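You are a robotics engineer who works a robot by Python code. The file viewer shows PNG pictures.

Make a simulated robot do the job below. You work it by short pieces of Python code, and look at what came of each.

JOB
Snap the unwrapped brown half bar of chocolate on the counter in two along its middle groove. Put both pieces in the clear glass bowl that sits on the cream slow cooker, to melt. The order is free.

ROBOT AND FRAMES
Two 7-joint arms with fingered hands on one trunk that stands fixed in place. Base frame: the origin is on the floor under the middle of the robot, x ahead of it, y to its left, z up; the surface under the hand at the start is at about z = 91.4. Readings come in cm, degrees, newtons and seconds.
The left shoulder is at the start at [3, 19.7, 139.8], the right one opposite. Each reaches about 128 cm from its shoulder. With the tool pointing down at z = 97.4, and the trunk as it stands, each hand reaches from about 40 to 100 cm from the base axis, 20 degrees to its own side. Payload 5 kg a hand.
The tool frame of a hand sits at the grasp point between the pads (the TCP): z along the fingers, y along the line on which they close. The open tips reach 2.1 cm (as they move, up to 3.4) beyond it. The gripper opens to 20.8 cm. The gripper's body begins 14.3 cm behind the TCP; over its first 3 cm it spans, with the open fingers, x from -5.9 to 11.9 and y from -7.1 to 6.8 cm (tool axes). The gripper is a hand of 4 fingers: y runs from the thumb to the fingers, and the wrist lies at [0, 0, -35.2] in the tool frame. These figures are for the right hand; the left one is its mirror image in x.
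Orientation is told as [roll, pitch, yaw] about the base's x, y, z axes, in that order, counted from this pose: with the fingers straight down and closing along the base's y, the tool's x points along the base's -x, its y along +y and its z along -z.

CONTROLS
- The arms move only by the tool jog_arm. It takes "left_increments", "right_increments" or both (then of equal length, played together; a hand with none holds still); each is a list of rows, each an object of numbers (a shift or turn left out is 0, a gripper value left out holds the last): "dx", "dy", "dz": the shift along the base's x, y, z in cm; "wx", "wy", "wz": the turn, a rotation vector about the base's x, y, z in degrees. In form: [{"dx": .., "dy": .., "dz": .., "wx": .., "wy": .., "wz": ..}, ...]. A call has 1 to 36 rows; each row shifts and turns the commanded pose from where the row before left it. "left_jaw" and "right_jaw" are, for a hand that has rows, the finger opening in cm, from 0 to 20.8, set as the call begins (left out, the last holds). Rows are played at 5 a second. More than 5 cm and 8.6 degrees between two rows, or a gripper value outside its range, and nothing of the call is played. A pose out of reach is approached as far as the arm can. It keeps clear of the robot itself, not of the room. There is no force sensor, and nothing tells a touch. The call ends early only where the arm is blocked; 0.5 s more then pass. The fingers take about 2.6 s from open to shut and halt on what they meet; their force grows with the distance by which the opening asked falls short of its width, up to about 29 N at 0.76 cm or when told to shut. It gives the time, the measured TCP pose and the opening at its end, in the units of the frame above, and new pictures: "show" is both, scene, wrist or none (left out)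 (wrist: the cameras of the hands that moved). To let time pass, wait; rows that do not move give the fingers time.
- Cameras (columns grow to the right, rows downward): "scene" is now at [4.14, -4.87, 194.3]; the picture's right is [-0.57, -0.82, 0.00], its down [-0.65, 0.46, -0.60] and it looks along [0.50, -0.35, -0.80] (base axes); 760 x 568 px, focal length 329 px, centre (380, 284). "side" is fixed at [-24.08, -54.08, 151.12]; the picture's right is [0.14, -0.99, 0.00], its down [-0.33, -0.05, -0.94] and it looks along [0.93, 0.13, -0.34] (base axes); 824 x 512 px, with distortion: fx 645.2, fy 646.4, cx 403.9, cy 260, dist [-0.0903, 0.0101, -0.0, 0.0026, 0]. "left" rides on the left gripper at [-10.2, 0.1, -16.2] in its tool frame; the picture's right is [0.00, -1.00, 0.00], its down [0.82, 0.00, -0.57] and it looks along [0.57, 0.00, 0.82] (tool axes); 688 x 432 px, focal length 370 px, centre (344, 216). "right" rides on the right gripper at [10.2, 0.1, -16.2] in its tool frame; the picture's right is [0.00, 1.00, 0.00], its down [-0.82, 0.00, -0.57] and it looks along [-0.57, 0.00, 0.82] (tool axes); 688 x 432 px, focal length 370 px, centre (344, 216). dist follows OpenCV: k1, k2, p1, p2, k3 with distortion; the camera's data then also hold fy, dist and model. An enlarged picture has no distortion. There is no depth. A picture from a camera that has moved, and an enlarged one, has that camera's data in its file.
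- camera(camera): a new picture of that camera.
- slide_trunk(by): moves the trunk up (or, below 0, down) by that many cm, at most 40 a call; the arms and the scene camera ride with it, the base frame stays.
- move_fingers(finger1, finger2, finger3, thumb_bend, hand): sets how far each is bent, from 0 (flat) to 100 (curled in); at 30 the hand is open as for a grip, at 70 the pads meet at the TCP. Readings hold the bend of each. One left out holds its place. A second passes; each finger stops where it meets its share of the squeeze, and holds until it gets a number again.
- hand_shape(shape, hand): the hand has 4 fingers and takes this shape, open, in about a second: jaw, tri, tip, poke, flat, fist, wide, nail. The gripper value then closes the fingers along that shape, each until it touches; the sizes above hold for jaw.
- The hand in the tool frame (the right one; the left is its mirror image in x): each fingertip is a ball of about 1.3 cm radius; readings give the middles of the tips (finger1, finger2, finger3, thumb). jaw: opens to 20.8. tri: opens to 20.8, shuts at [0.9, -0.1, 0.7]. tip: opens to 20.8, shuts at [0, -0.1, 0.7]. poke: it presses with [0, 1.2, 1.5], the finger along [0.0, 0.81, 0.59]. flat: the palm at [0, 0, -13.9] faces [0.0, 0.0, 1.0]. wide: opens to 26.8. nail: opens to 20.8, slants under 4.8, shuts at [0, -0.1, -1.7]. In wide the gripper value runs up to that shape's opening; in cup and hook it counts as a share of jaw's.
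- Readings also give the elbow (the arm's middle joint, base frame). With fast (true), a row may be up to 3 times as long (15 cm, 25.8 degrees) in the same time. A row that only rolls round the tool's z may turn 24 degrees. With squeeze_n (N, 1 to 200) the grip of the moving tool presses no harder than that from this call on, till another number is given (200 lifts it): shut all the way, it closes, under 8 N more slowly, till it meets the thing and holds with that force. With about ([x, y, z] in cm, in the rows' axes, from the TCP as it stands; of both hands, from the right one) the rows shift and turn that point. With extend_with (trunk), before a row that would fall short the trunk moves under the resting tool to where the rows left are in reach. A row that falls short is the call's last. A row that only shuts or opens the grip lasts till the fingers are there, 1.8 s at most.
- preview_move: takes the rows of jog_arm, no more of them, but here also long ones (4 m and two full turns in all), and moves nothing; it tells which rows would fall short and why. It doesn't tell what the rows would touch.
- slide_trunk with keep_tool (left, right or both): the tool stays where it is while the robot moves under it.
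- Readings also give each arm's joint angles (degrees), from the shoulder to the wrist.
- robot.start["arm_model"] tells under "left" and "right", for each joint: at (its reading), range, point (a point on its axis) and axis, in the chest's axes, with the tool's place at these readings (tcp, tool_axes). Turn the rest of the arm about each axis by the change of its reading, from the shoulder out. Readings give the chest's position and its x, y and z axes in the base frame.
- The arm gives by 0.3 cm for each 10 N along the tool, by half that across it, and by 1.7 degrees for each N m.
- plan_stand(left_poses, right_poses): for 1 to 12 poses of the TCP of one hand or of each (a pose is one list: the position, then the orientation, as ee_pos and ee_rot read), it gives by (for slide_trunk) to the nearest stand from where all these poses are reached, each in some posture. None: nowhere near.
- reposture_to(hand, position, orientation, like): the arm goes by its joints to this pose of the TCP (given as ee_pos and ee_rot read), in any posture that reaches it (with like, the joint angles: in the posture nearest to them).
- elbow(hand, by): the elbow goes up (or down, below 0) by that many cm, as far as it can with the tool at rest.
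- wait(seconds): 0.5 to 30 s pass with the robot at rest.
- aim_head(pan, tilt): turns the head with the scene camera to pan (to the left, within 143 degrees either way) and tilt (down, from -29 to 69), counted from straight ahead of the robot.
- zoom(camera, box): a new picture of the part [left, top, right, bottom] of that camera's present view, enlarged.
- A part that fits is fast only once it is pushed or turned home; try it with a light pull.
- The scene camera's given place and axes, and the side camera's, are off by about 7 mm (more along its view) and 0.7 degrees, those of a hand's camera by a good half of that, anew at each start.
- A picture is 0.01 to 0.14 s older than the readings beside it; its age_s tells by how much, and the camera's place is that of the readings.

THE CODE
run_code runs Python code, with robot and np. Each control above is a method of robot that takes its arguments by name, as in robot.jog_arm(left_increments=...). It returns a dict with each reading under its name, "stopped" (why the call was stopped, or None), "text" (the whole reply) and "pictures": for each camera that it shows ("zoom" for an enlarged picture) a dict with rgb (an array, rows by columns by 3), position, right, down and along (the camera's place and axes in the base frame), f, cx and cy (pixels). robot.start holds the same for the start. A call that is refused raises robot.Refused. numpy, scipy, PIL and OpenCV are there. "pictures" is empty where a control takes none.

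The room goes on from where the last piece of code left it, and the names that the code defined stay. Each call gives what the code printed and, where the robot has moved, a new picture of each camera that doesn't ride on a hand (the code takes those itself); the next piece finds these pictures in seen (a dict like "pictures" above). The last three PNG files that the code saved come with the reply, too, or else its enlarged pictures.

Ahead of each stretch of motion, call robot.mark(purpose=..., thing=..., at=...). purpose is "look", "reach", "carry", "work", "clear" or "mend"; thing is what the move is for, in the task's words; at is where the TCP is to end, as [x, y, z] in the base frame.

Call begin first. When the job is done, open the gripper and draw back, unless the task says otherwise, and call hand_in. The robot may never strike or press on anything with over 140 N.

Request:
begin()

```text
The code runs in /workdir/runs/start0.
time_s: 0.0
left_ee_pos: [75.27, -0.75, 132.76]
left_ee_rot: [0.1, 0.0, 0.0]
left_grip_width: 20.77
left_shape: jaw
left_bend: [30.0, 30.0, 30.0, 30.0]
left_fingertips: [[-3.71, 11.66, 0.87], [0.06, 11.68, 0.75], [3.71, 11.79, 0.78], [0.02, -12.05, 0.61]]
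left_joint angles: [-30.6, 42.3, -15.4, 71.1, -9.0, 74.2, 111.5]
left_elbow: [33.69, 15.08, 176.16]
right_ee_pos: [40.64, -51.1, 130.95]
right_ee_rot: [0.0, 0.1, 0.0]
right_grip_width: 20.79
right_shape: jaw
right_bend: [30.0, 30.0, 30.0, 30.0]
right_fingertips: [[3.7, 11.57, 0.88], [0.08, 11.6, 0.85], [-3.73, 11.56, 0.92], [0.01, -11.92, 0.52]]
right_joint angles: [31.8, -5.6, 3.2, 117.1, -19.9, 60.0, -109.9]
right_elbow: [2.68, -36.09, 185.0]
trunk travel left (down, up): [-25.0, 24.0]
chest position: [0.4, -0.19, 139.62]
chest axes: [[1.0, 0.0, -0.0032], [0.0, 1.0, 0.0016], [0.0032, -0.0016, 1.0]]
head pan, tilt: [-35.0, 52.6]
at 0 s; pictures: scene, side
```

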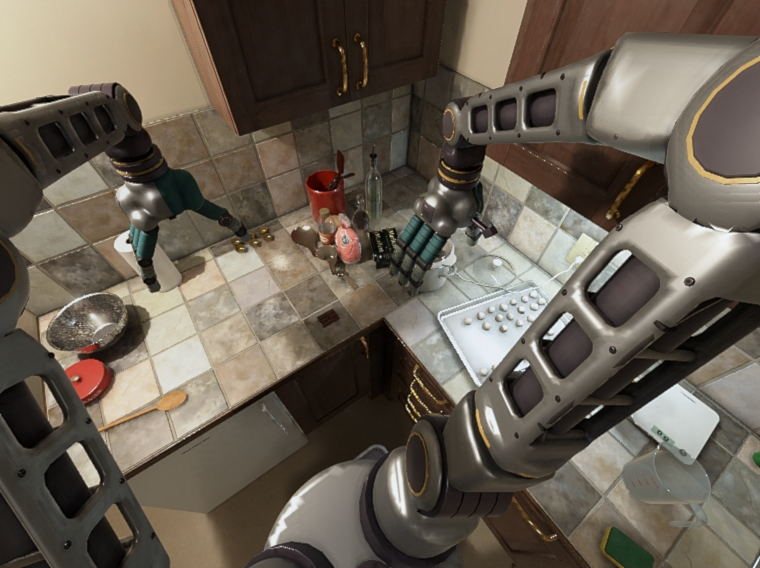

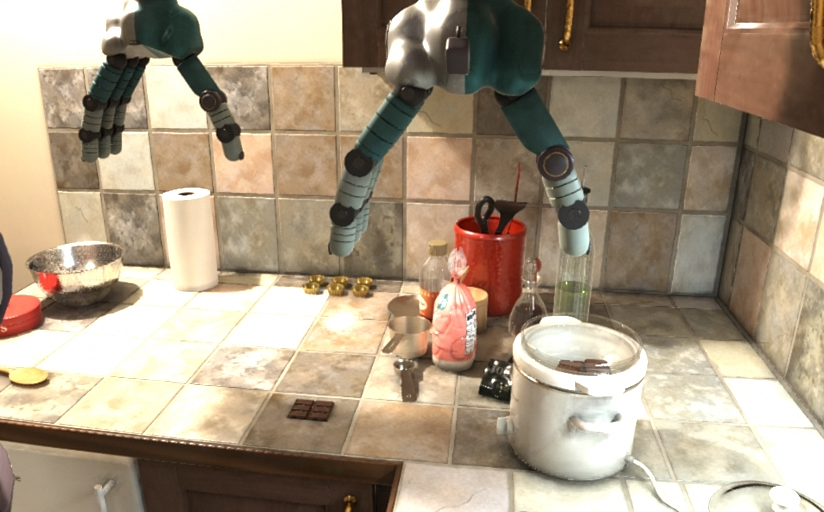

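```python
import numpy as np, json
from PIL import Image
print({k:(v if k not in('pictures','arm_model','text') else '...') for k,v in robot.start.items()})
print(robot.start['arm_model'])
for k,p in robot.start['pictures'].items():
    print(k,{a:b for a,b in p.items() if a!='rgb'})
z1=robot.zoom(camera='side',box=[260,375,370,445])
print({a:b for a,b in z1['pictures']['zoom'].items() if a!='rgb'})
z2=robot.zoom(camera='scene',box=[288,288,368,348])
print({a:b for a,b in z2['pictures']['zoom'].items() if a!='rgb'})
z3=robot.zoom(camera='side',box=[440,290,720,490])
print({a:b for a,b in z3['pictures']['zoom'].items() if a!='rgb'})
```

```text
{'stopped': None, 'text': '...', 'time_s': 0.0, 'left_ee_pos': [75.27, -0.75, 132.76], 'left_ee_rot': [0.1, 0.0, 0.0], 'left_grip_width': 20.77, 'left_shape': 'jaw', 'left_bend': [30.0, 30.0, 30.0, 30.0], 'left_fingertips': [[-3.71, 11.66, 0.87], [0.06, 11.68, 0.75], [3.71, 11.79, 0.78], [0.02, -12.05, 0.61]], 'left_joint angles': [-30.6, 42.3, -15.4, 71.1, -9.0, 74.2, 111.5], 'left_elbow': [33.69, 15.08, 176.16], 'right_ee_pos': [40.64, -51.1, 130.95], 'right_ee_rot': [0.0, 0.1, 0.0], 'right_grip_width': 20.79, 'right_shape': 'jaw', 'right_bend': [30.0, 30.0, 30.0, 30.0], 'right_fingertips': [[3.7, 11.57, 0.88], [0.08, 11.6, 0.85], [-3.73, 11.56, 0.92], [0.01, -11.92, 0.52]], 'right_joint angles': [31.8, -5.6, 3.2, 117.1, -19.9, 60.0, -109.9], 'right_elbow': [2.68, -36.09, 185.0], 'trunk travel left (down, up)': [-25.0, 24.0], 'chest position': [0.4, -0.19, 139.62], 'chest axes': [[1.0, 0.0, -0.0032], [0.0, 1.0, 0.0016], [0.0032, -0.0016, 1.0]], 'head pan, tilt': [-35.0, 52.6], 'pictures': '...', 'arm_model': '...'}
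{'left': {'at': [-30.64, 42.34, -15.38, 71.12, -9.03, 74.17, 111.51], 'range': [[-129.0, 129.0], [-84.0, 118.0], [-147.0, 147.0], [2.0, 147.0], [-164.0, 164.0], [-115.0, 115.0], [-172.0, 172.0]], 'point': [[2.6, 13.78, -16.56], [2.55, 19.91, 0.15], [10.83, 18.94, 11.83], [33.38, 15.16, 36.68], [47.35, 10.38, 37.0], [74.27, -0.23, 28.98], [74.31, -0.25, 21.98]], 'axis': [[-0.003, 0.3444, 0.9388], [0.5106, 0.8077, -0.2947], [-0.5768, 0.0677, -0.8141], [0.3232, 0.9342, -0.1513], [-0.8965, 0.3534, 0.2671], [0.3668, 0.9303, -0.0001], [-0.0054, 0.0023, 1.0]], 'slides': [False, False, False, False, False, False, False], 'tcp': [74.47, -0.31, -6.23], 'tool_axes': [[-1.0, 0.0001, -0.0054], [0.0001, 1.0, -0.0023], [0.0054, -0.0023, -1.0]]}, 'right': {'at': [31.85, -5.59, 3.24, 117.1, -19.94, 60.0, -109.87], 'range': [[-129.0, 129.0], [-84.0, 118.0], [-147.0, 147.0], [2.0, 147.0], [-164.0, 164.0], [-115.0, 115.0], [-172.0, 172.0]], 'point': [[2.6, -13.39, -16.52], [2.55, -19.46, 0.21], [1.32, -23.65, 13.89], [2.21, -35.48, 45.5], [15.15, -41.72, 42.02], [39.69, -50.58, 27.16], [39.73, -50.6, 20.16]], 'axis': [[0.003, 0.3414, -0.9399], [0.5267, 0.7984, 0.2917], [-0.0858, -0.2915, 0.9527], [0.4781, 0.8269, 0.2961], [0.8172, -0.2953, -0.4949], [0.3397, 0.9406, -0.0003], [0.0054, -0.0022, -1.0]], 'slides': [False, False, False, False, False, False, False], 'tcp': [39.88, -50.66, -8.06], 'tool_axes': [[-1.0, -0.0002, -0.0054], [-0.0002, 1.0, -0.0022], [0.0054, -0.0022, -1.0]]}}
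scene {'position': array([  4.14,  -4.87, 194.3 ]), 'right': array([-5.736e-01, -8.191e-01,  5.000e-04]), 'down': array([-0.6524,  0.4565, -0.6049]), 'along': array([ 0.4952, -0.3474, -0.7963]), 'f': 328.9, 'cx': 380.0, 'cy': 284.0, 'age_s': 0.039}
right {'position': array([ 30.45, -51.22, 147.22]), 'right': array([0.0061, 1.    , 0.0017]), 'down': array([ 0.8207, -0.0059,  0.5714]), 'along': array([ 0.5714, -0.0021, -0.8207]), 'f': 369.7, 'cx': 344.0, 'cy': 216.0, 'age_s': 0.045}
left {'position': array([ 85.65,  -0.58, 148.88]), 'right': array([ 0.0055, -1.    , -0.0013]), 'down': array([-0.82  , -0.0053,  0.5722]), 'along': array([-0.5722, -0.0021, -0.82  ]), 'f': 369.7, 'cx': 344.0, 'cy': 216.0, 'age_s': 0.041}
side {'position': array([-24.08, -54.08, 151.12]), 'right': array([ 0.1358, -0.9907,  0.    ]), 'down': array([-0.332 , -0.0455, -0.9422]), 'along': array([ 0.9334,  0.128 , -0.3352]), 'f': 645.2, 'cx': 403.9, 'cy': 260.0, 'fy': 646.4, 'dist': array([-0.0903,  0.0101, -0.    ,  0.0026,  0.    ]), 'model': 'radial', 'age_s': 0.084}
{'position': array([-24.08, -54.08, 151.12]), 'right': array([ 0.1358, -0.9907,  0.    ]), 'down': array([-0.332 , -0.0455, -0.9422]), 'along': array([ 0.9334,  0.128 , -0.3352]), 'f': 4581.7, 'cx': 1051.5, 'cy': -818.0, 'age_s': 0.084}
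{'position': array([  4.14,  -4.87, 194.3 ]), 'right': array([-5.736e-01, -8.191e-01,  5.000e-04]), 'down': array([-0.6524,  0.4565, -0.6049]), 'along': array([ 0.4952, -0.3474, -0.7963]), 'f': 3113.4, 'cx': 872.3, 'cy': -37.9, 'age_s': 0.039}
{'position': array([-24.08, -54.08, 151.12]), 'right': array([ 0.1358, -0.9907,  0.    ]), 'down': array([-0.332 , -0.0455, -0.9422]), 'along': array([ 0.9334,  0.128 , -0.3352]), 'f': 1593.1, 'cx': -34.5, 'cy': -74.1, 'age_s': 0.084}
at 0 s; pictures: 002_zoom.png, 003_zoom.png, 004_zoom.png
```

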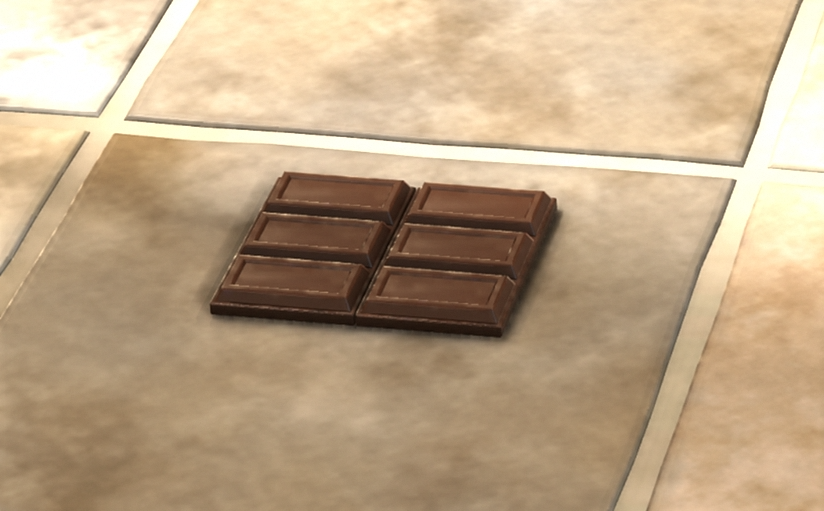

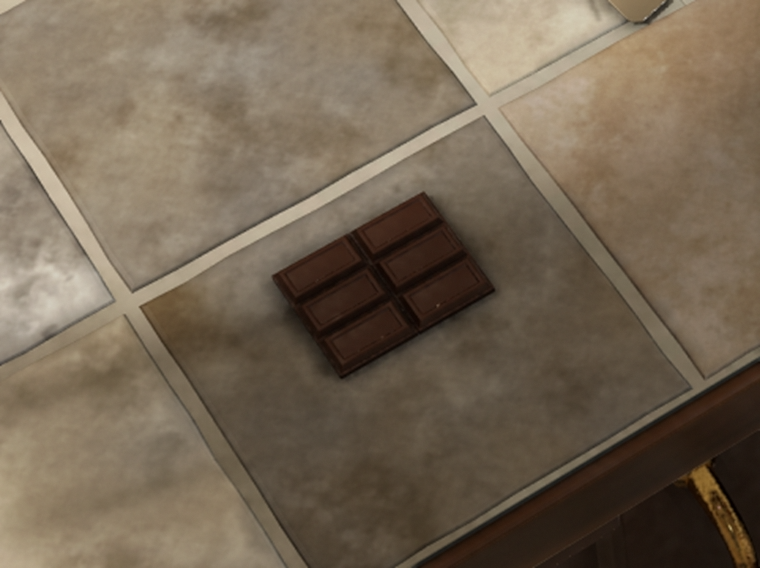

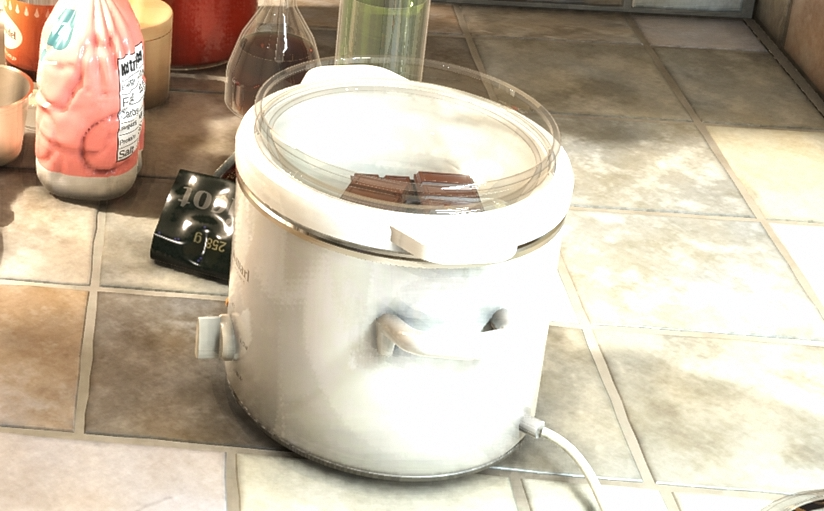

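```python
def ray(p,u,v):
    d=p['along']+p['right']*(u-p['cx'])/p['f']+p['down']*(v-p['cy'])/p.get('fy',p['f'])
    return p['position'],d/np.linalg.norm(d)
def onz(p,u,v,z):
    o,d=ray(p,u,v); return o+d*(z-o[2])/d[2]
def proj(p,X):
    d=np.array(X)-p['position']; z=d@p['along']
    return np.array([p['cx']+p['f']*(d@p['right'])/z,p['cy']+p['f']*(d@p['down'])/z])
def tri(rs):
    A=np.zeros((3,3));b=np.zeros(3)
    for o,d in rs:
        M=np.eye(3)-np.outer(d,d);A+=M;b+=M@o
    X=np.linalg.solve(A,b)
    return X,[np.linalg.norm(np.cross(X-o,d)) for o,d in rs]
np.set_printoptions(precision=2,suppress=True)
P1=z1['pictures']['zoom'];P2=z2['pictures']['zoom'];P3=z3['pictures']['zoom']
s=[(210,305),(501,325),(557,199),(277,176)]
c=[(342,377),(495,290),(425,192),(272,274)]
for a,b in zip(s,c):
    print(onz(P1,*a,91.8),onz(P2,*b,91.8),tri([ray(P1,*a),ray(P2,*b)]))
print('tile',tri([ray(P1,101,127),ray(P2,127,303)]),tri([ray(P1,754,171),ray(P2,488,106)]))
print('edge',onz(P2,425,568,91.4),onz(P2,760,360,91.4))
r=robot.camera(camera='right');l=robot.camera(camera='left')
Image.fromarray(r['pictures']['right']['rgb']).save('r.png')
Image.fromarray(l['pictures']['left']['rgb']).save('l.png')
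```

```text
[ 62.58 -22.77  91.8 ] [ 63.27 -22.06  91.8 ] (array([ 63.85, -22.26,  90.88]), [np.float64(0.05983236927016334), np.float64(0.059832369270168245)])
[ 62.7  -29.56  91.8 ] [ 63.25 -28.71  91.8 ] (array([ 63.95, -29.07,  90.82]), [np.float64(0.16119001208925143), np.float64(0.16119001208923459)])
[ 68.01 -29.58  91.8 ] [ 68.66 -28.76  91.8 ] (array([ 69.4, -29.1,  90.8]), [np.float64(0.13025436827361764), np.float64(0.13025436827363782)])
[ 68.09 -22.68  91.8 ] [ 68.78 -22.06  91.8 ] (array([ 69.33, -22.23,  90.97]), [np.float64(0.03585919821748043), np.float64(0.035859198217484255)])
tile (array([ 71.58, -17.04,  90.6 ]), [np.float64(0.016093324438717204), np.float64(0.016093324438728164)]) (array([ 71.82, -33.41,  90.42]), [np.float64(0.18434797132726657), np.float64(0.1843479713272679)])
edge [ 54.87 -20.73  91.4 ] [ 55.08 -35.44  91.4 ]
at 0 s; pictures: r.png, l.png
```

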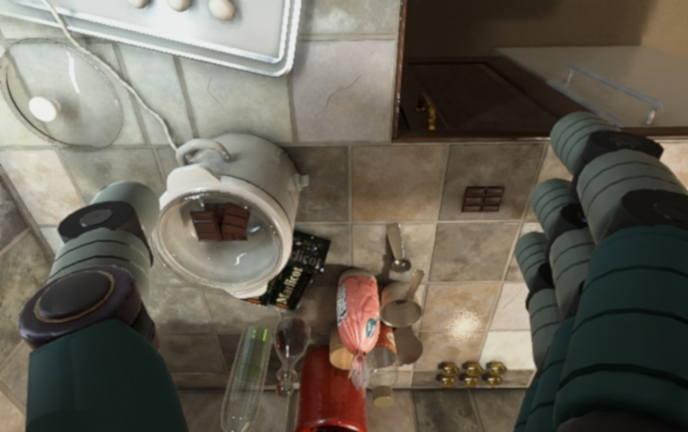

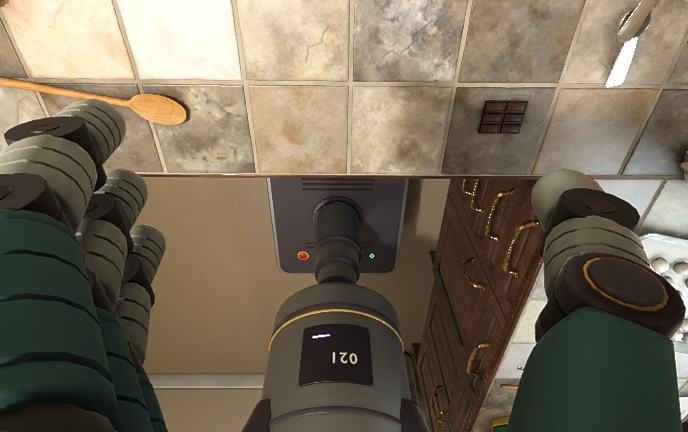

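```python
z4=robot.zoom(camera='right',box=[430,165,540,234]);P4=z4['pictures']['zoom']
z5=robot.zoom(camera='left',box=[448,82,558,151]);P5=z5['pictures']['zoom']
z6=robot.zoom(camera='right',box=[90,130,380,312]);P6=z6['pictures']['zoom']
for P in (P4,P5,P6): print({a:b for a,b in P.items() if a!='rgb'})
```

```text
{'position': array([ 30.45, -51.22, 147.22]), 'right': array([0.01, 1.  , 0.  ]), 'down': array([ 0.82, -0.01,  0.57]), 'along': array([ 0.57, -0.  , -0.82]), 'f': 2312.5, 'cx': -537.9, 'cy': 319.2, 'age_s': 0.045}
{'position': array([ 85.65,  -0.58, 148.88]), 'right': array([ 0.01, -1.  , -0.  ]), 'down': array([-0.82, -0.01,  0.57]), 'along': array([-0.57, -0.  , -0.82]), 'f': 2312.5, 'cx': -650.5, 'cy': 838.3, 'age_s': 0.041}
{'position': array([ 30.45, -51.22, 147.22]), 'right': array([0.01, 1.  , 0.  ]), 'down': array([ 0.82, -0.01,  0.57]), 'along': array([ 0.57, -0.  , -0.82]), 'f': 877.2, 'cx': 602.6, 'cy': 204.1, 'age_s': 0.045}
at 0 s; pictures: 007_zoom.png, 008_zoom.png, 009_zoom.png
```

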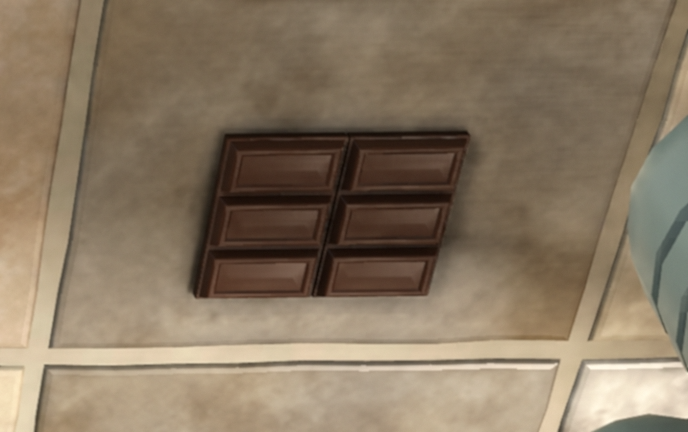

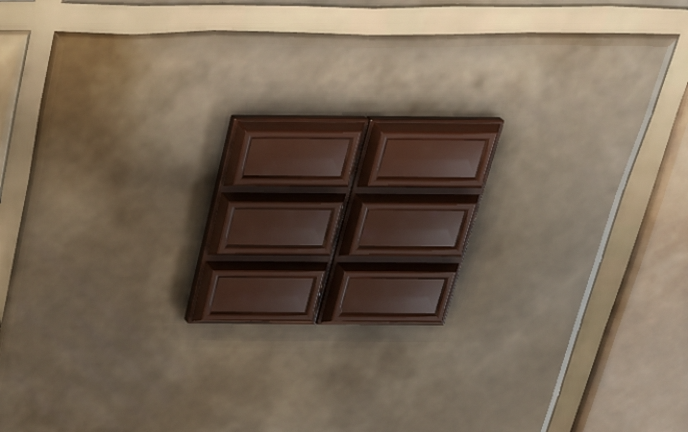

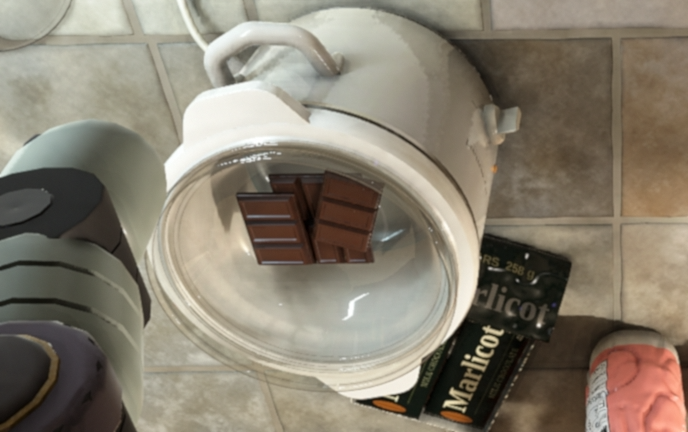

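```python
R=[(468,137),(225,139),(194,296),(428,294)]
L=[(186,321),(443,324),(503,122),(232,119)]
for a,b,r_,l_ in zip(s,c,R,L):
    X,e=tri([ray(P4,*r_),ray(P5,*l_)])
    X2,e2=tri([ray(P1,*a),ray(P2,*b),ray(P4,*r_),ray(P5,*l_)])
    print(X,np.array(e),X2,np.array(e2),onz(P4,*r_,91.8),onz(P5,*l_,91.8))
print('tile',tri([ray(P4,575,351),ray(P5,43,17)]),tri([ray(P1,101,127),ray(P2,127,303),ray(P4,575,351),ray(P5,43,17)]))
pr=r['pictures']['right'];pl=l['pictures']['left']
print('edge',onz(pr,450,141,91.4),onz(pr,545,141,91.4),onz(pl,270,174,91.4),onz(pl,520,174,91.4))
print('corner',onz(pr,393,141,91.4))
z7=robot.zoom(camera='side',box=[495,300,665,405]);P7=z7['pictures']['zoom']
z8=robot.zoom(camera='right',box=[130,175,320,305]);P8=z8['pictures']['zoom']
z9=robot.zoom(camera='side',box=[284,392,340,427]);P9=z9['pictures']['zoom']
```

```text
[ 62.74 -22.93  91.68] [0.63 0.63] [ 62.97 -22.6   91.66] [0.11 0.64 0.78 0.64] [ 63.09 -23.46  91.8 ] [ 62.37 -22.4   91.8 ]
[ 62.69 -29.68  91.7 ] [0.65 0.65] [ 62.95 -29.35  91.69] [0.15 0.71 0.8  0.68] [ 63.1  -30.18  91.8 ] [ 62.33 -29.11  91.8 ]
[ 67.95 -29.68  91.73] [0.61 0.61] [ 68.24 -29.36  91.74] [0.18 0.74 0.74 0.67] [ 68.37 -30.12  91.8 ] [ 67.61 -29.14  91.8 ]
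[ 67.99 -22.9   91.73] [0.58 0.58] [ 68.26 -22.57  91.8 ] [0.12 0.7  0.73 0.63] [ 68.35 -23.34  91.8 ] [ 67.64 -22.42  91.8 ]
tile (array([ 70.33, -17.87,  91.38]), [np.float64(0.5656111158195086), np.float64(0.5656111158195066)]) (array([ 70.57, -17.49,  91.39]), [np.float64(0.15124401252717018), np.float64(0.6934061819747513), np.float64(0.7617428924555174), np.float64(0.5958706603559886)])
edge [ 54.7  -34.18  91.4 ] [ 54.8  -18.84  91.4 ] [54.46 12.33 91.4 ] [ 54.73 -31.58  91.4 ]
corner [ 54.64 -43.37  91.4 ]
at 0 s; pictures: 010_zoom.png, 011_zoom.png, 012_zoom.png
```

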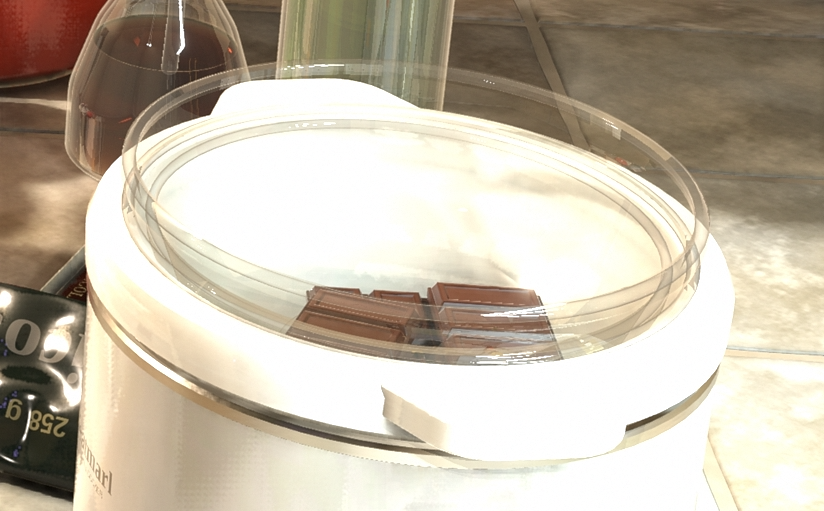

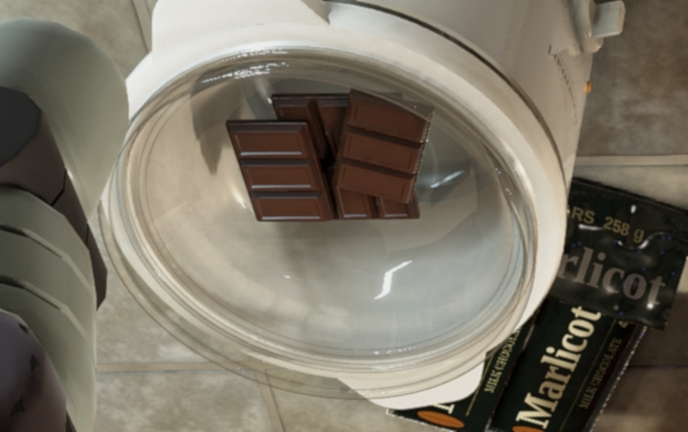

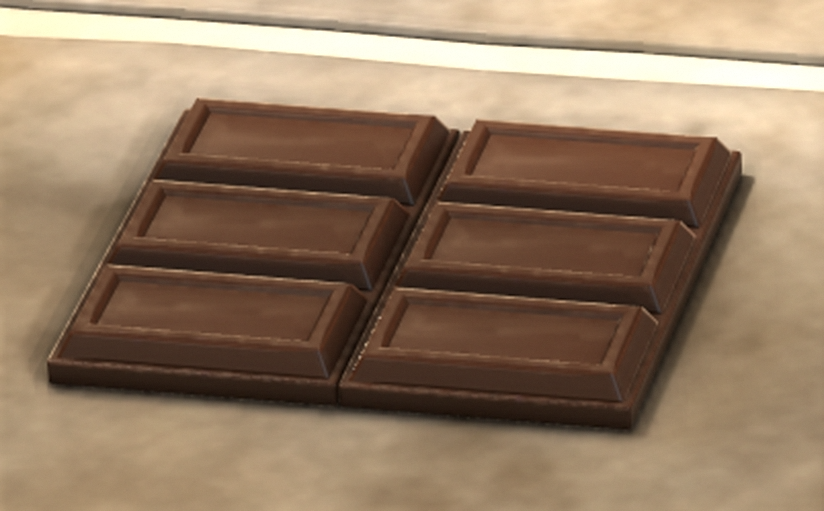

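```python
za=robot.zoom(camera='side',box=[300,0,620,270]);PA=za['pictures']['zoom']
zb=robot.zoom(camera='side',box=[530,185,630,265]);PB=zb['pictures']['zoom']
zc=robot.zoom(camera='side',box=[60,0,270,170]);PC=zc['pictures']['zoom']
for P in (PA,PB,PC): print({a:b for a,b in P.items() if a in('f','cx','cy')},P['rgb'].shape)
```

```text
{'f': 1195.8, 'cx': 305.7, 'cy': 492.3} (511, 824, 3)
{'f': 4085.2, 'cx': -710.7, 'cy': 479.1} (511, 824, 3)
{'f': 1819.1, 'cx': 1110.8, 'cy': 765.8} (511, 824, 3)
at 0 s; pictures: 013_zoom.png, 014_zoom.png, 015_zoom.png
```

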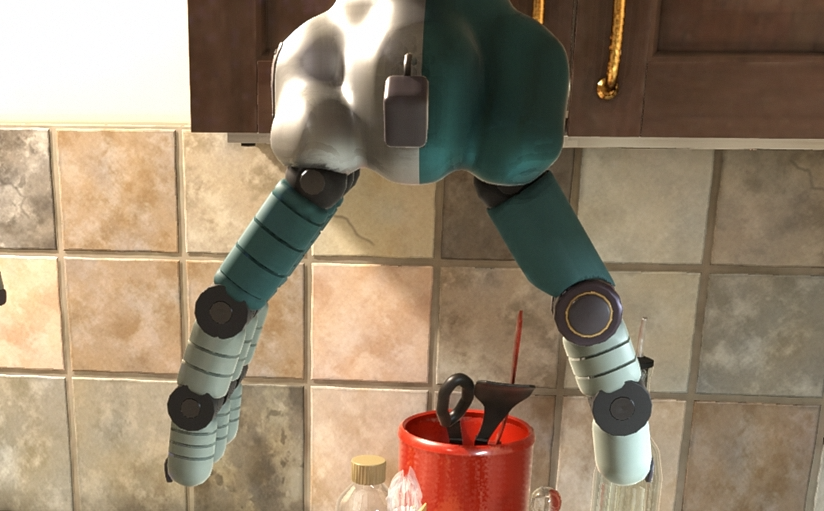

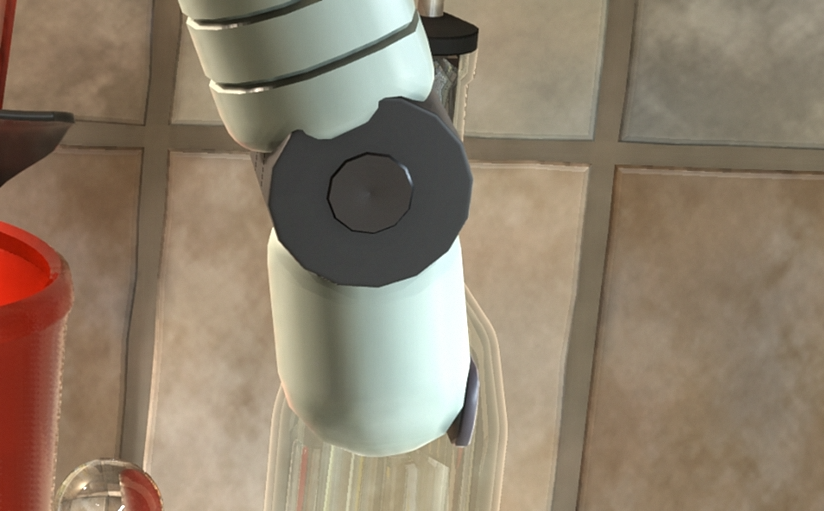

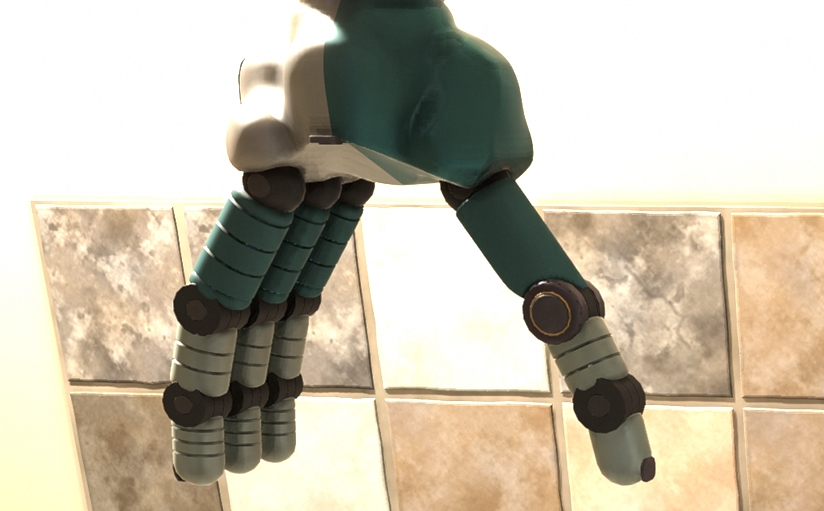

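```python
from scipy.optimize import least_squares
from scipy.spatial.transform import Rotation as Rot
import cv2
p7=[(122,165),(140,115),(200,80),(280,63),(380,59),(500,73),(600,108),(680,165),(710,225)]
p8=[(99,205),(115,275),(160,330),(230,375),(300,395),(380,398),(450,382),(505,338),(130,128)]
def res(v):
    out=[]
    for P,pts in((P7,p7),(P8,p8)):
        for u in pts:
            X=onz(P,*u,v[2]); out.append(np.hypot(X[0]-v[0],X[1]-v[1])-v[3])
    return out
f=least_squares(res,[62,-64,111,9]);print('rim',f.x,np.round(f.fun,2))
# pieces in the bowl
print('piece',tri([ray(P7,433,286),ray(P8,326,218)]),tri([ray(P7,533,291),ray(P8,258,221)]))
for z in (104,105,106,107,108):
    a=onz(P8,227,122,z);b=onz(P8,257,221,z);c_=onz(P8,306,121,z);d=onz(P8,333,219,z)
    print(z,np.linalg.norm(a-b),np.linalg.norm(a-c_),np.linalg.norm(b-d),(a+d)/2)
ps=robot.start['pictures']['scene'];pS=robot.start['pictures']['side']
def und(u,v):
    K=np.array([[pS['f'],0,pS['cx']],[0,pS['fy'],pS['cy']],[0,0,1]])
    q=cv2.undistortPoints(np.array([[[u,v]]],float),K,pS['dist'],P=K)[0,0];return q
print('spoon',onz(pr,391,224,92),onz(pr,401,265,92.5))
print('cup handle',tri([ray(pr,421,271),ray(pS,*und(387,350))]),'cup',tri([ray(pr,402,313),ray(pS,*und(409,324))]))
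print('cab L corner',tri([ray(ps,239,135),ray(pS,*und(343,67))]))
print('cab R corner',tri([ray(ps,487,156),ray(pS,*und(696,97))]))
print('towel top',tri([ray(ps,131,240),ray(pS,*und(186,192))]))
print('oil top',tri([ray(ps,374,147),ray(pS,*und(585,170))]))
print('bag top',tri([ray(pr,360,380),ray(pS,*und(457,255))]))
print('wall corner',tri([ray(ps,407,166),ray(pS,*und(717,296))]))
zz=robot.zoom(camera='scene',box=[380,0,760,284])
zz=robot.zoom(camera='scene',box=[260,140,500,320])
```

```text
rim [ 61.87 -67.99 109.95   8.43] [ 0.23  0.07 -0.05 -0.13 -0.03  0.22  0.06 -0.12  0.12 -0.12  0.03  0.07
  0.1  -0.03 -0.12 -0.03 -0.13 -0.14]
piece (array([ 64.01, -69.4 , 105.07]), [np.float64(0.0521734814777706), np.float64(0.05217348147777897)]) (array([ 64.21, -72.47, 105.01]), [np.float64(0.03648064894210345), np.float64(0.03648064894214063)])
104 5.384041107229821 3.364365608142483 3.4399833360220757 [ 62.29 -71.36 104.  ]
105 5.25946819868678 3.2865228129517874 3.3603909404639505 [ 61.56 -70.89 105.  ]
106 5.13489529014376 3.2086800177610635 3.2807985449058257 [ 60.82 -70.43 106.  ]
107 5.010322381600726 3.130837222570354 3.201206149347701 [ 60.08 -69.96 107.  ]
108 4.885749473057683 3.0529944273796445 3.12161375378959 [ 59.35 -69.49 108.  ]
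spoon [ 70.76 -42.69  92.  ] [ 80.5 -40.1  92.5]
cup handle (array([ 77.5 , -37.21,  97.45]), [np.float64(0.11185599883845154), np.float64(0.11185599883845392)]) cup (array([ 89.13, -39.68,  97.29]), [np.float64(0.12620778638666147), np.float64(0.12620778638668276)])
cab L corner (array([103.17, -24.43, 144.57]), [np.float64(0.2368904331594422), np.float64(0.23689043315945918)])
cab R corner (array([ 55.04, -76.97, 143.93]), [np.float64(0.5815936009084235), np.float64(0.5815936009083983)])
towel top (array([117.02,  18.42, 115.05]), [np.float64(0.2541188399813192), np.float64(0.2541188399813262)])
oil top (array([103.29, -71.89, 125.31]), [np.float64(0.5684879461387268), np.float64(0.5684879461386995)])
bag top (array([ 88.01, -48.69, 112.32]), [np.float64(0.15436525668880274), np.float64(0.1543652566888045)])
wall corner (array([ 126.87, -109.49,   90.73]), [np.float64(0.8460798418775266), np.float64(0.8460798418775121)])
at 0 s; pictures: 016_zoom.png, 017_zoom.png
```

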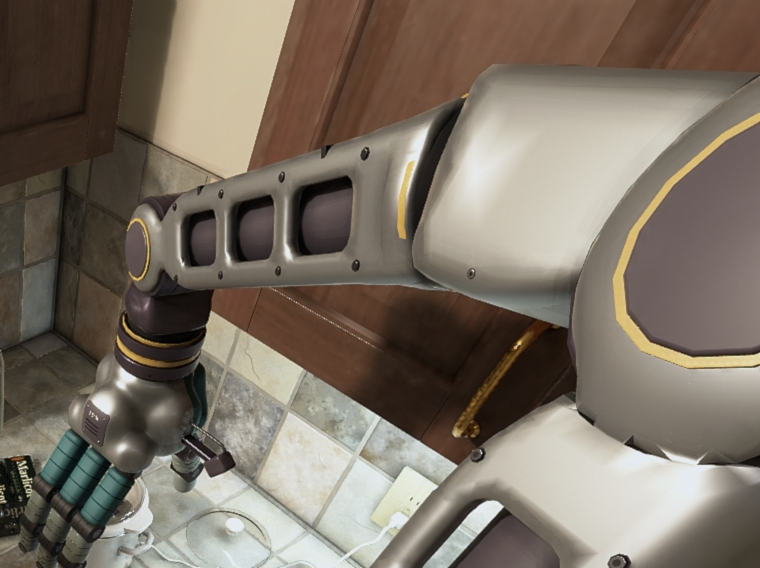

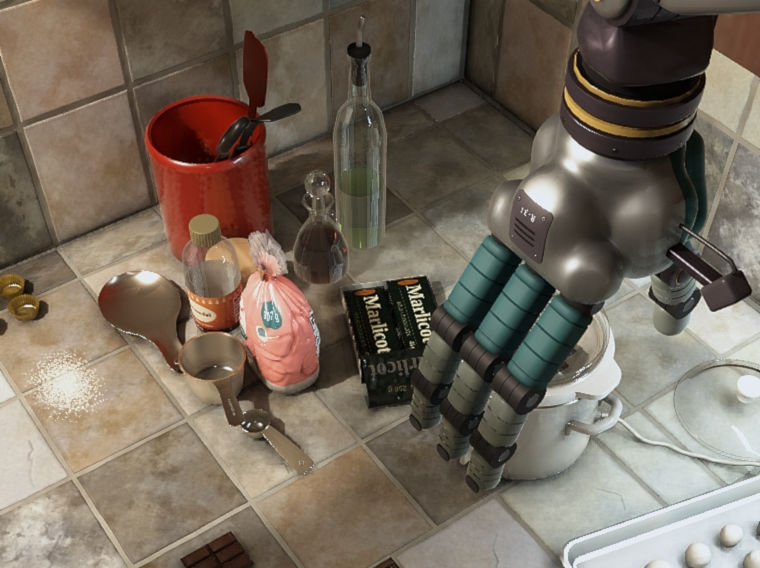

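```python
from scipy.spatial.transform import Slerp
from scipy.interpolate import CubicSpline, PchipInterpolator
R0=np.diag([-1.,1,-1])
def Rof(e): return Rot.from_euler('xyz',e,degrees=True).as_matrix()@R0
def eof(R): return Rot.from_matrix(R@R0.T).as_euler('xyz',degrees=True)
def RYZ(Y,Z):
    Z=np.array(Z,float);Z/=np.linalg.norm(Z);Y=np.array(Y,float);Y-=Z*(Y@Z);Y/=np.linalg.norm(Y)
    return np.c_[np.cross(Y,Z),Y,Z]
def rv(v): return Rot.from_rotvec(v,degrees=True).as_matrix()
st=dict(robot.start)
def upd(r):
    for k,v in r.items():
        if k not in('pictures',): st[k]=v
    return r
def pose(h): return np.array(st[h+'_ee_pos'],float),Rof(st[h+'_ee_rot'])
def show(h):
    for k in('ee_pos','ee_rot','grip_width','shape','bend','fingertips','joint angles','elbow'): print(h,k,st[h+'_'+k])
    print('stopped',st['stopped'],'t',st['time_s'],'chest',st['chest position'])
AM=robot.start['arm_model']
def fk(h,q,full=False):
    m=AM[h];C=np.array(st['chest axes']).T;c0=np.array(st['chest position'])
    R=np.eye(3);t=np.zeros(3);pts=[];axs=[]
    for i in range(7):
        a=np.array(m['axis'][i]);a/=np.linalg.norm(a);p=np.array(m['point'][i])
        pts.append(C@(R@p+t)+c0);axs.append(C@R@a)
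        Ri=rv(a*(q[i]-m['at'][i]));t=t+R@(p-Ri@p);R=R@Ri
    P=C@(R@np.array(m['tcp'])+t)+c0;Rt=C@R@np.array(m['tool_axes']).T
    return (P,Rt,np.array(pts),np.array(axs)) if full else (P,Rt)
def ik(h,q,P,R):
    q=np.array(q,float)
    for it in range(40):
        p,r_,pts,axs=fk(h,q,True)
        e=np.r_[(P-p)/30,Rot.from_matrix(R@r_.T).as_rotvec()]
        if np.linalg.norm(e)<1e-4:break
        J=np.array([np.r_[np.cross(a,p-o)/30,a] for a,o in zip(axs,pts)]).T
        q+=np.degrees(J.T@np.linalg.solve(J@J.T+1e-3*np.eye(6),e))
    return q,np.linalg.norm(e)
def ease(n,k=0.25):
    t=np.linspace(0,1,401);v=np.minimum(1,np.minimum(t,1-t)/k);v=np.sin(v*np.pi/2)**2*0.92+0.08
    s_=np.r_[0,np.cumsum((v[1:]+v[:-1])/2)];s_/=s_[-1]
    return np.interp(np.linspace(0,1,n+1),t,s_)
def path(Ps,Rs,n,tp=None,tr=None,k=0.25):
    Ps=np.array(Ps,float)
    if tp is None:
        tp=np.r_[0,np.cumsum(np.linalg.norm(np.diff(Ps,axis=0),axis=1)+1e-6)];tp/=tp[-1]
    if tr is None: tr=np.linspace(0,1,len(Rs))
    s_=np.clip(ease(n,k),0,1)
    pp=PchipInterpolator(tp,Ps)(s_);rr=Slerp(tr,Rot.from_matrix(np.array(Rs)))(s_).as_matrix()
    return list(zip(pp,rr))
def rows(pth):
    out=[]
    for (p0,r0),(p1,r1) in zip(pth[:-1],pth[1:]):
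        d=p1-p0;w=Rot.from_matrix(r1@r0.T).as_rotvec(degrees=True)
        out.append(dict(dx=float(d[0]),dy=float(d[1]),dz=float(d[2]),wx=float(w[0]),wy=float(w[1]),wz=float(w[2])))
    return out
def mx(rw): return round(max(np.linalg.norm([r['dx'],r['dy'],r['dz']]) for r in rw),2),round(max(np.linalg.norm([r['wx'],r['wy'],r['wz']]) for r in rw),2)
def sim(h,q,pth,label=''):
    for p,r_ in pth: q,e=ik(h,q,p,r_)
    pts=fk(h,q,True)[2]
    print(label,h,np.round(q),'err',round(e,3),'elbow',np.round(pts[3]),'wrist',np.round(pts[5]));return q
RLp=RYZ([1,0,0],[0,0,-1]);RLf=RYZ([0,0,1],[0,-1,0]);RRf=RYZ([0,0,-1],[0,1,0])
G=np.array([60,-10,122.])
p,R=pose('left');q=st['left_joint angles']
a=np.array([65.5,-24.2,92]);q=sim('left',q,path([p,a],[R,RLp],20),'pick')
b=G+[0,1.9,.7];q=sim('left',q,path([a,b],[RLp,RLp],20),'present')
c_=G+[0,2.7,0];q=sim('left',q,path([b,c_],[RLp,RLf],20),'face')
Rb=rv([-28,0,0])@RLf;q=sim('left',q,path([c_,c_],[RLf,Rb],20),'bendA(up)')
Rb=rv([28,0,0]);print((Rb@RLf)[:,2])
p,R=pose('right');q=st['right_joint angles']
a=G+[0,-2.7,0];Rm=RYZ([1,0,0],[0,.8,-.6])
q=sim('right',q,path([p,a],[R,Rm,RRf],20),'face')
```

```text
pick left [-29.  74.   3.  77. -30.  44.  54.] err 0.0 elbow [ 44.   2. 156.] wrist [ 65. -24. 127.]
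present left [-24.  36.   7. 100. -26.  58.  47.] err 0.0 elbow [ 32.  19. 178.] wrist [ 60.  -8. 158.]
face left [ 67. 104.  84. 109. -41.  49. -74.] err 0.0 elbow [ 25.  54. 115.] wrist [ 60.  28. 122.]
bendA(up) left [ 70. 128.  86.  98. -30.  61. -92.] err 0.0 elbow [ 20.  41. 100.] wrist [ 60.  24. 105.]
[ 0.   -0.88 -0.47]
face right [27. 49. -4. 99. 57. 89. 26.] err 0.0 elbow [ 38. -46. 160.] wrist [ 60. -48. 122.]
at 0 s; pictures: none, as the robot has not moved
```

```python
G=np.array([60,-10,125.])
p,R=pose('left')
RLb=RYZ([0.6,0.3,0],[0.25,-0.42,-0.87])
seq=[(p,R),(np.array([65.5,-24.2,92]),RLp),(G+[0,1.9,.7],RLp),(G+[0,7,3],RYZ([1,0,1],[0,-1,-1])),(G+[0,2.7,0],RLf),(G+[0,2.7,0],rv([-30,0,0])@RLf),(G+[0,10,0],RLf),(np.array([60,-55,122.]),RYZ([1,0,.3],[0.2,-.6,-.8])),(np.array([62,-67,109.]),RLb)]
r=robot.preview_move(left_increments=rows(seq));print(r['text'])
p,R=pose('right')
seq=[(p,R),(G+[0,-20,0],RYZ([1,0,0],[0,.8,-.6])),(G+[0,-2.7,0],RRf),(G+[0,-2.7,0],rv([30,0,0])@RRf),(G+[0,-10,0],RRf),(np.array([62,-67,120.]),RYZ([1,0,0],[0.1,-.2,-.9])),(np.array([62,-67,109.]),RYZ([1,0,0],[0.1,-.2,-.9]))]
r=robot.preview_move(right_increments=rows(seq));print(r['text'])
print(r.keys())
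```

```text
every row is in reach
left fingertips at the last pose, as now bent (base frame): [[73.9, -64.7, 110.6], [72.5, -61.8, 108.8], [71.0, -58.9, 107.0], [51.4, -72.7, 108.2]]
every row is in reach
right fingertips at the last pose, as now bent (base frame): [[73.6, -63.2, 108.7], [73.6, -66.8, 109.5], [73.6, -70.4, 110.3], [50.2, -67.3, 107.3]]
dict_keys(['stopped', 'text', 'every row is in reach', 'right fingertips at the last pose, as now bent (base frame)', 'pictures'])
at 0 s; pictures: scene, side
```

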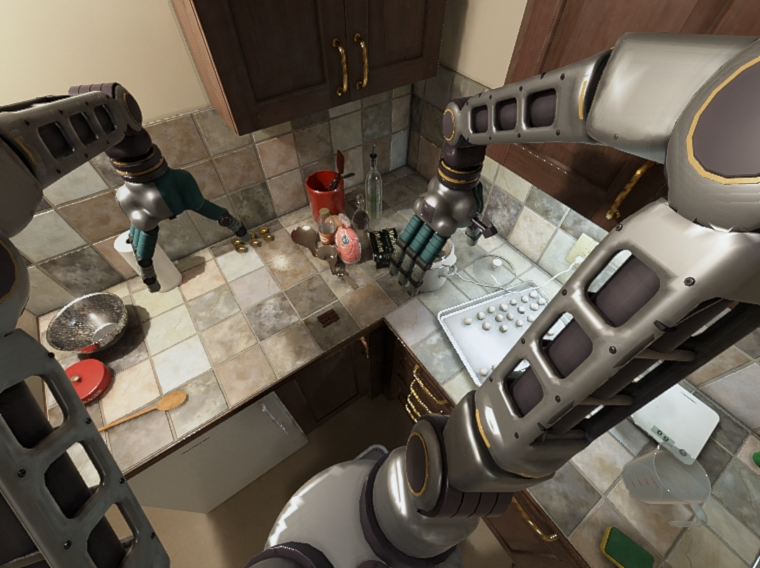

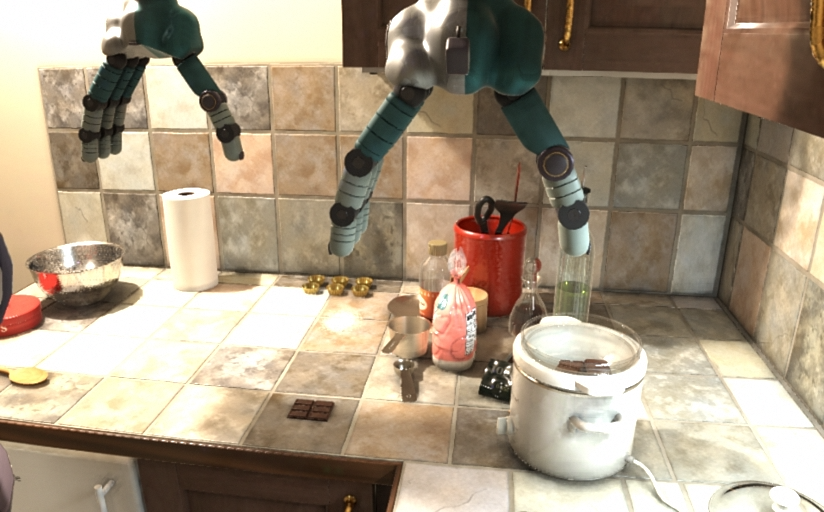

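```python
robot.mark(purpose='reach',thing='half bar of chocolate',at=[65.5,-24.2,92.0])
upd(robot.hand_shape(shape='nail',hand='left'));show('left')
p,R=pose('left')
pth=path([p,[67.0,-21.5,107],[65.5,-24.2,95.5]],[R,RLp,RLp],19,tr=[0,0.9,1])
rw=rows(pth);print(mx(rw))
r=upd(robot.jog_arm(left_increments=rw,left_jaw=6.3,show='wrist'));show('left')
PL=r['pictures']['left'];Image.fromarray(PL['rgb']).save('l.png')
cmd={'left':pth[-1]}
```

```text
left ee_pos [75.25, -0.77, 132.79]
left ee_rot [0.2, 0.0, 0.0]
left grip_width 20.78
left shape nail
left bend [1.0, 30.0, 1.0, 22.0]
left fingertips [[-3.68, 16.18, -1.63], [0.06, 11.68, 0.75], [3.65, 16.21, -1.67], [0.02, -12.05, 0.61]]
left joint angles [-30.7, 42.4, -15.4, 71.0, -9.1, 74.3, 111.6]
left elbow [33.82, 14.71, 176.17]
stopped None t 0.9 chest [0.4, -0.2, 139.62]
(np.float64(3.32), np.float64(6.84))
left ee_pos [65.49, -24.16, 95.58]
left ee_rot [-0.2, 0.1, -90.0]
left grip_width 6.32
left shape nail
left bend [0.0, 59.0, 0.0, 51.0]
left fingertips [[-3.73, 16.4, -1.9], [0.02, 4.38, 0.02], [3.71, 16.39, -1.96], [-0.03, -4.65, -0.31]]
left joint angles [-29.7, 69.6, 2.7, 79.4, -28.2, 45.3, 53.4]
left elbow [43.0, 2.32, 159.55]
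stopped None t 6.0 chest [0.51, -0.36, 139.64]
at 6 s; pictures: scene, side, l.png
```

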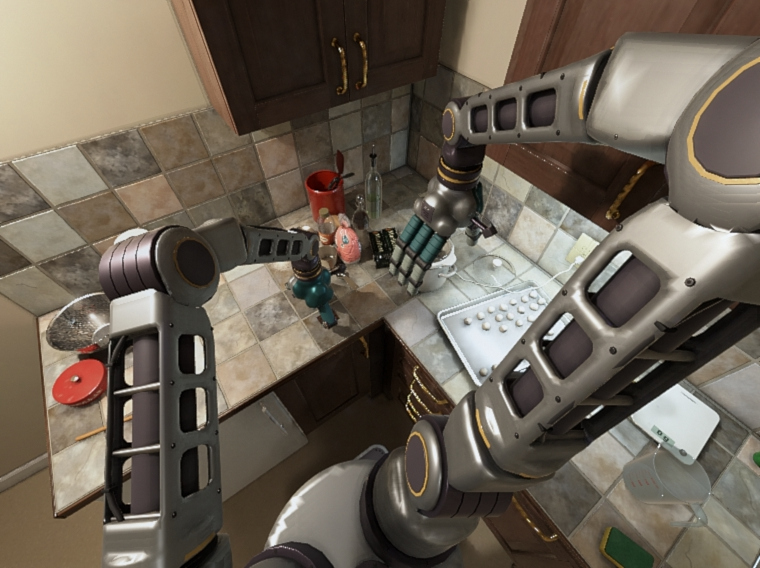

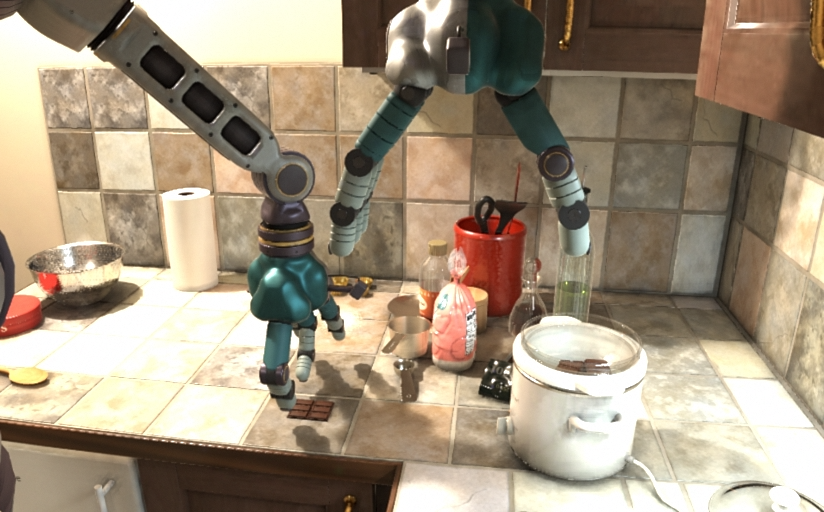

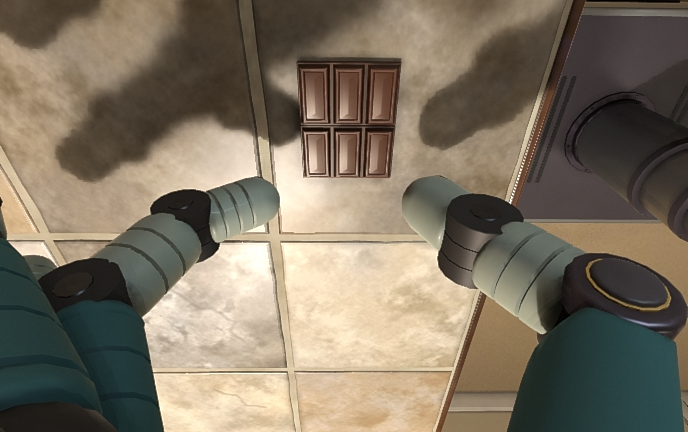

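```python
def tips(h):
    p,R=pose(h);return np.array([p+R@np.array(t) for t in st[h+'_fingertips']])
def zoomov(cam,box,name,pts=(),balls=()):
    P=robot.zoom(camera=cam,box=box)['pictures']['zoom'];im=P['rgb'].copy()
    for X in pts:
        u=proj(P,X);cv2.drawMarker(im,(int(round(u[0])),int(round(u[1]))),(0,255,0),cv2.MARKER_CROSS,9,1)
    for X in balls:
        u=proj(P,X);d=(X-P['position'])@P['along']
        if d>0: cv2.circle(im,(int(round(u[0])),int(round(u[1]))),int(round(1.3*P['f']/d)),(255,0,0),1)
    Image.fromarray(im).save(name);return P
T=tips('left');print(T)
Q1=zoomov('left',[180,40,500,260],'a.png',balls=T)
Q2=zoomov('right',[420,130,580,240],'b.png',balls=T)
Q3=zoomov('side',[245,340,375,430],'c.png',balls=T)
print({a:b for a,b in Q1.items() if a!='rgb'})
```

```text
[[ 81.9  -27.89  97.42]
 [ 69.87 -24.14  95.54]
 [ 81.89 -20.45  97.49]
 [ 60.84 -24.19  95.91]]
{'position': array([ 65.49, -34.24, 111.72]), 'right': array([-1.  , -0.01,  0.  ]), 'down': array([-0.  ,  0.82,  0.57]), 'along': array([-0.  ,  0.57, -0.82]), 'f': 726.0, 'cx': 351.9, 'cy': 345.6, 'age_s': 0.04}
at 6 s; pictures: a.png, b.png, c.png
```

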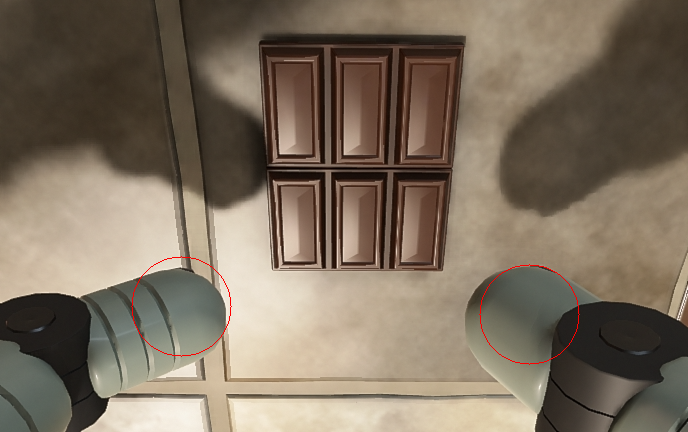

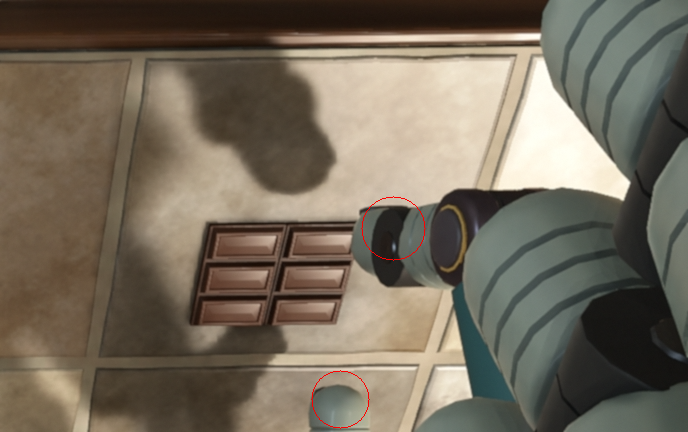

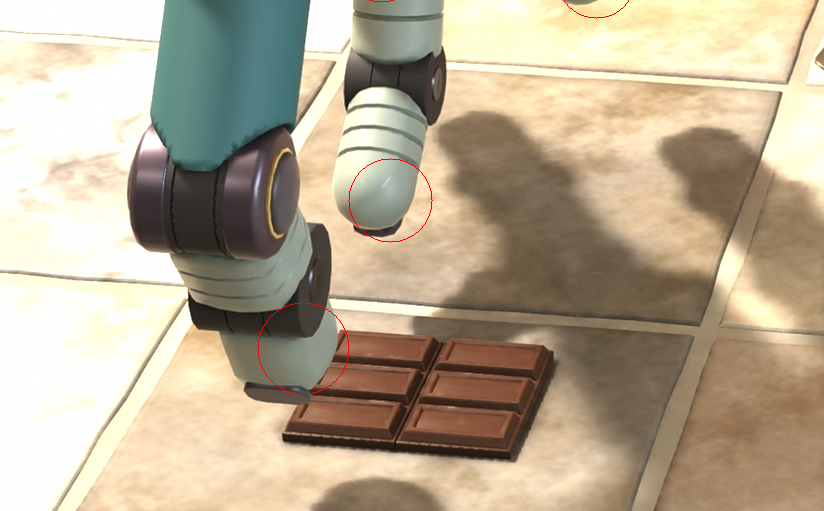

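```python
cs=[(261,46),(464,49),(443,269),(273,269)]
for z in (91.5,91.77,92.0):
    X=np.array([onz(Q1,*u,z) for u in cs]);print(z,X.mean(0),[round(np.linalg.norm(X[i]-X[(i+1)%4]),2) for i in range(4)]);print(X)
print('groove',onz(Q1,268,169,91.77),onz(Q1,452,170,91.77))
print('finger edge',onz(Q1,226,315,95.54),'thumb edge',onz(Q1,465,318,95.9))
print('side nails',onz(Q3,376,233,94.3),onz(Q3,278,393,94.6))
print('side groove',onz(Q3,398,440,91.77),'corners',onz(Q3,283,434,91.77),onz(Q3,513,451,91.77))
Q4=robot.zoom(camera='side',box=[272,355,328,420])['pictures']['zoom']
Q5=robot.zoom(camera='scene',box=[295,280,365,340])['pictures']['zoom']
```

```text
91.5 [ 65.17 -26.36  91.5 ] [np.float64(5.36), np.float64(6.62), np.float64(5.38), np.float64(6.69)]
[[ 67.82 -29.71  91.5 ]
 [ 62.46 -29.66  91.5 ]
 [ 62.5  -23.05  91.5 ]
 [ 67.88 -23.02  91.5 ]]
91.77 [ 65.17 -26.47  91.77] [np.float64(5.29), np.float64(6.53), np.float64(5.31), np.float64(6.6)]
[[ 67.79 -29.77  91.77]
 [ 62.5  -29.73  91.77]
 [ 62.54 -23.2   91.77]
 [ 67.85 -23.17  91.77]]
92.0 [ 65.17 -26.56  92.  ] [np.float64(5.23), np.float64(6.45), np.float64(5.25), np.float64(6.52)]
[[ 67.76 -29.82  92.  ]
 [ 62.53 -29.78  92.  ]
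 [ 62.57 -23.33  92.  ]
 [ 67.82 -23.3   92.  ]]
groove [ 67.81 -26.43  91.77] [ 62.53 -26.43  91.77]
finger edge [ 68.73 -23.88  95.54] thumb edge [ 62.47 -24.04  95.9 ]
side nails [ 69.93 -23.6   94.3 ] [ 60.47 -23.5   94.6 ]
side groove [ 62.79 -26.2   91.77] corners [ 62.63 -22.78  91.77] [ 62.69 -29.66  91.77]
at 6 s; pictures: 027_zoom.png, 028_zoom.png
```

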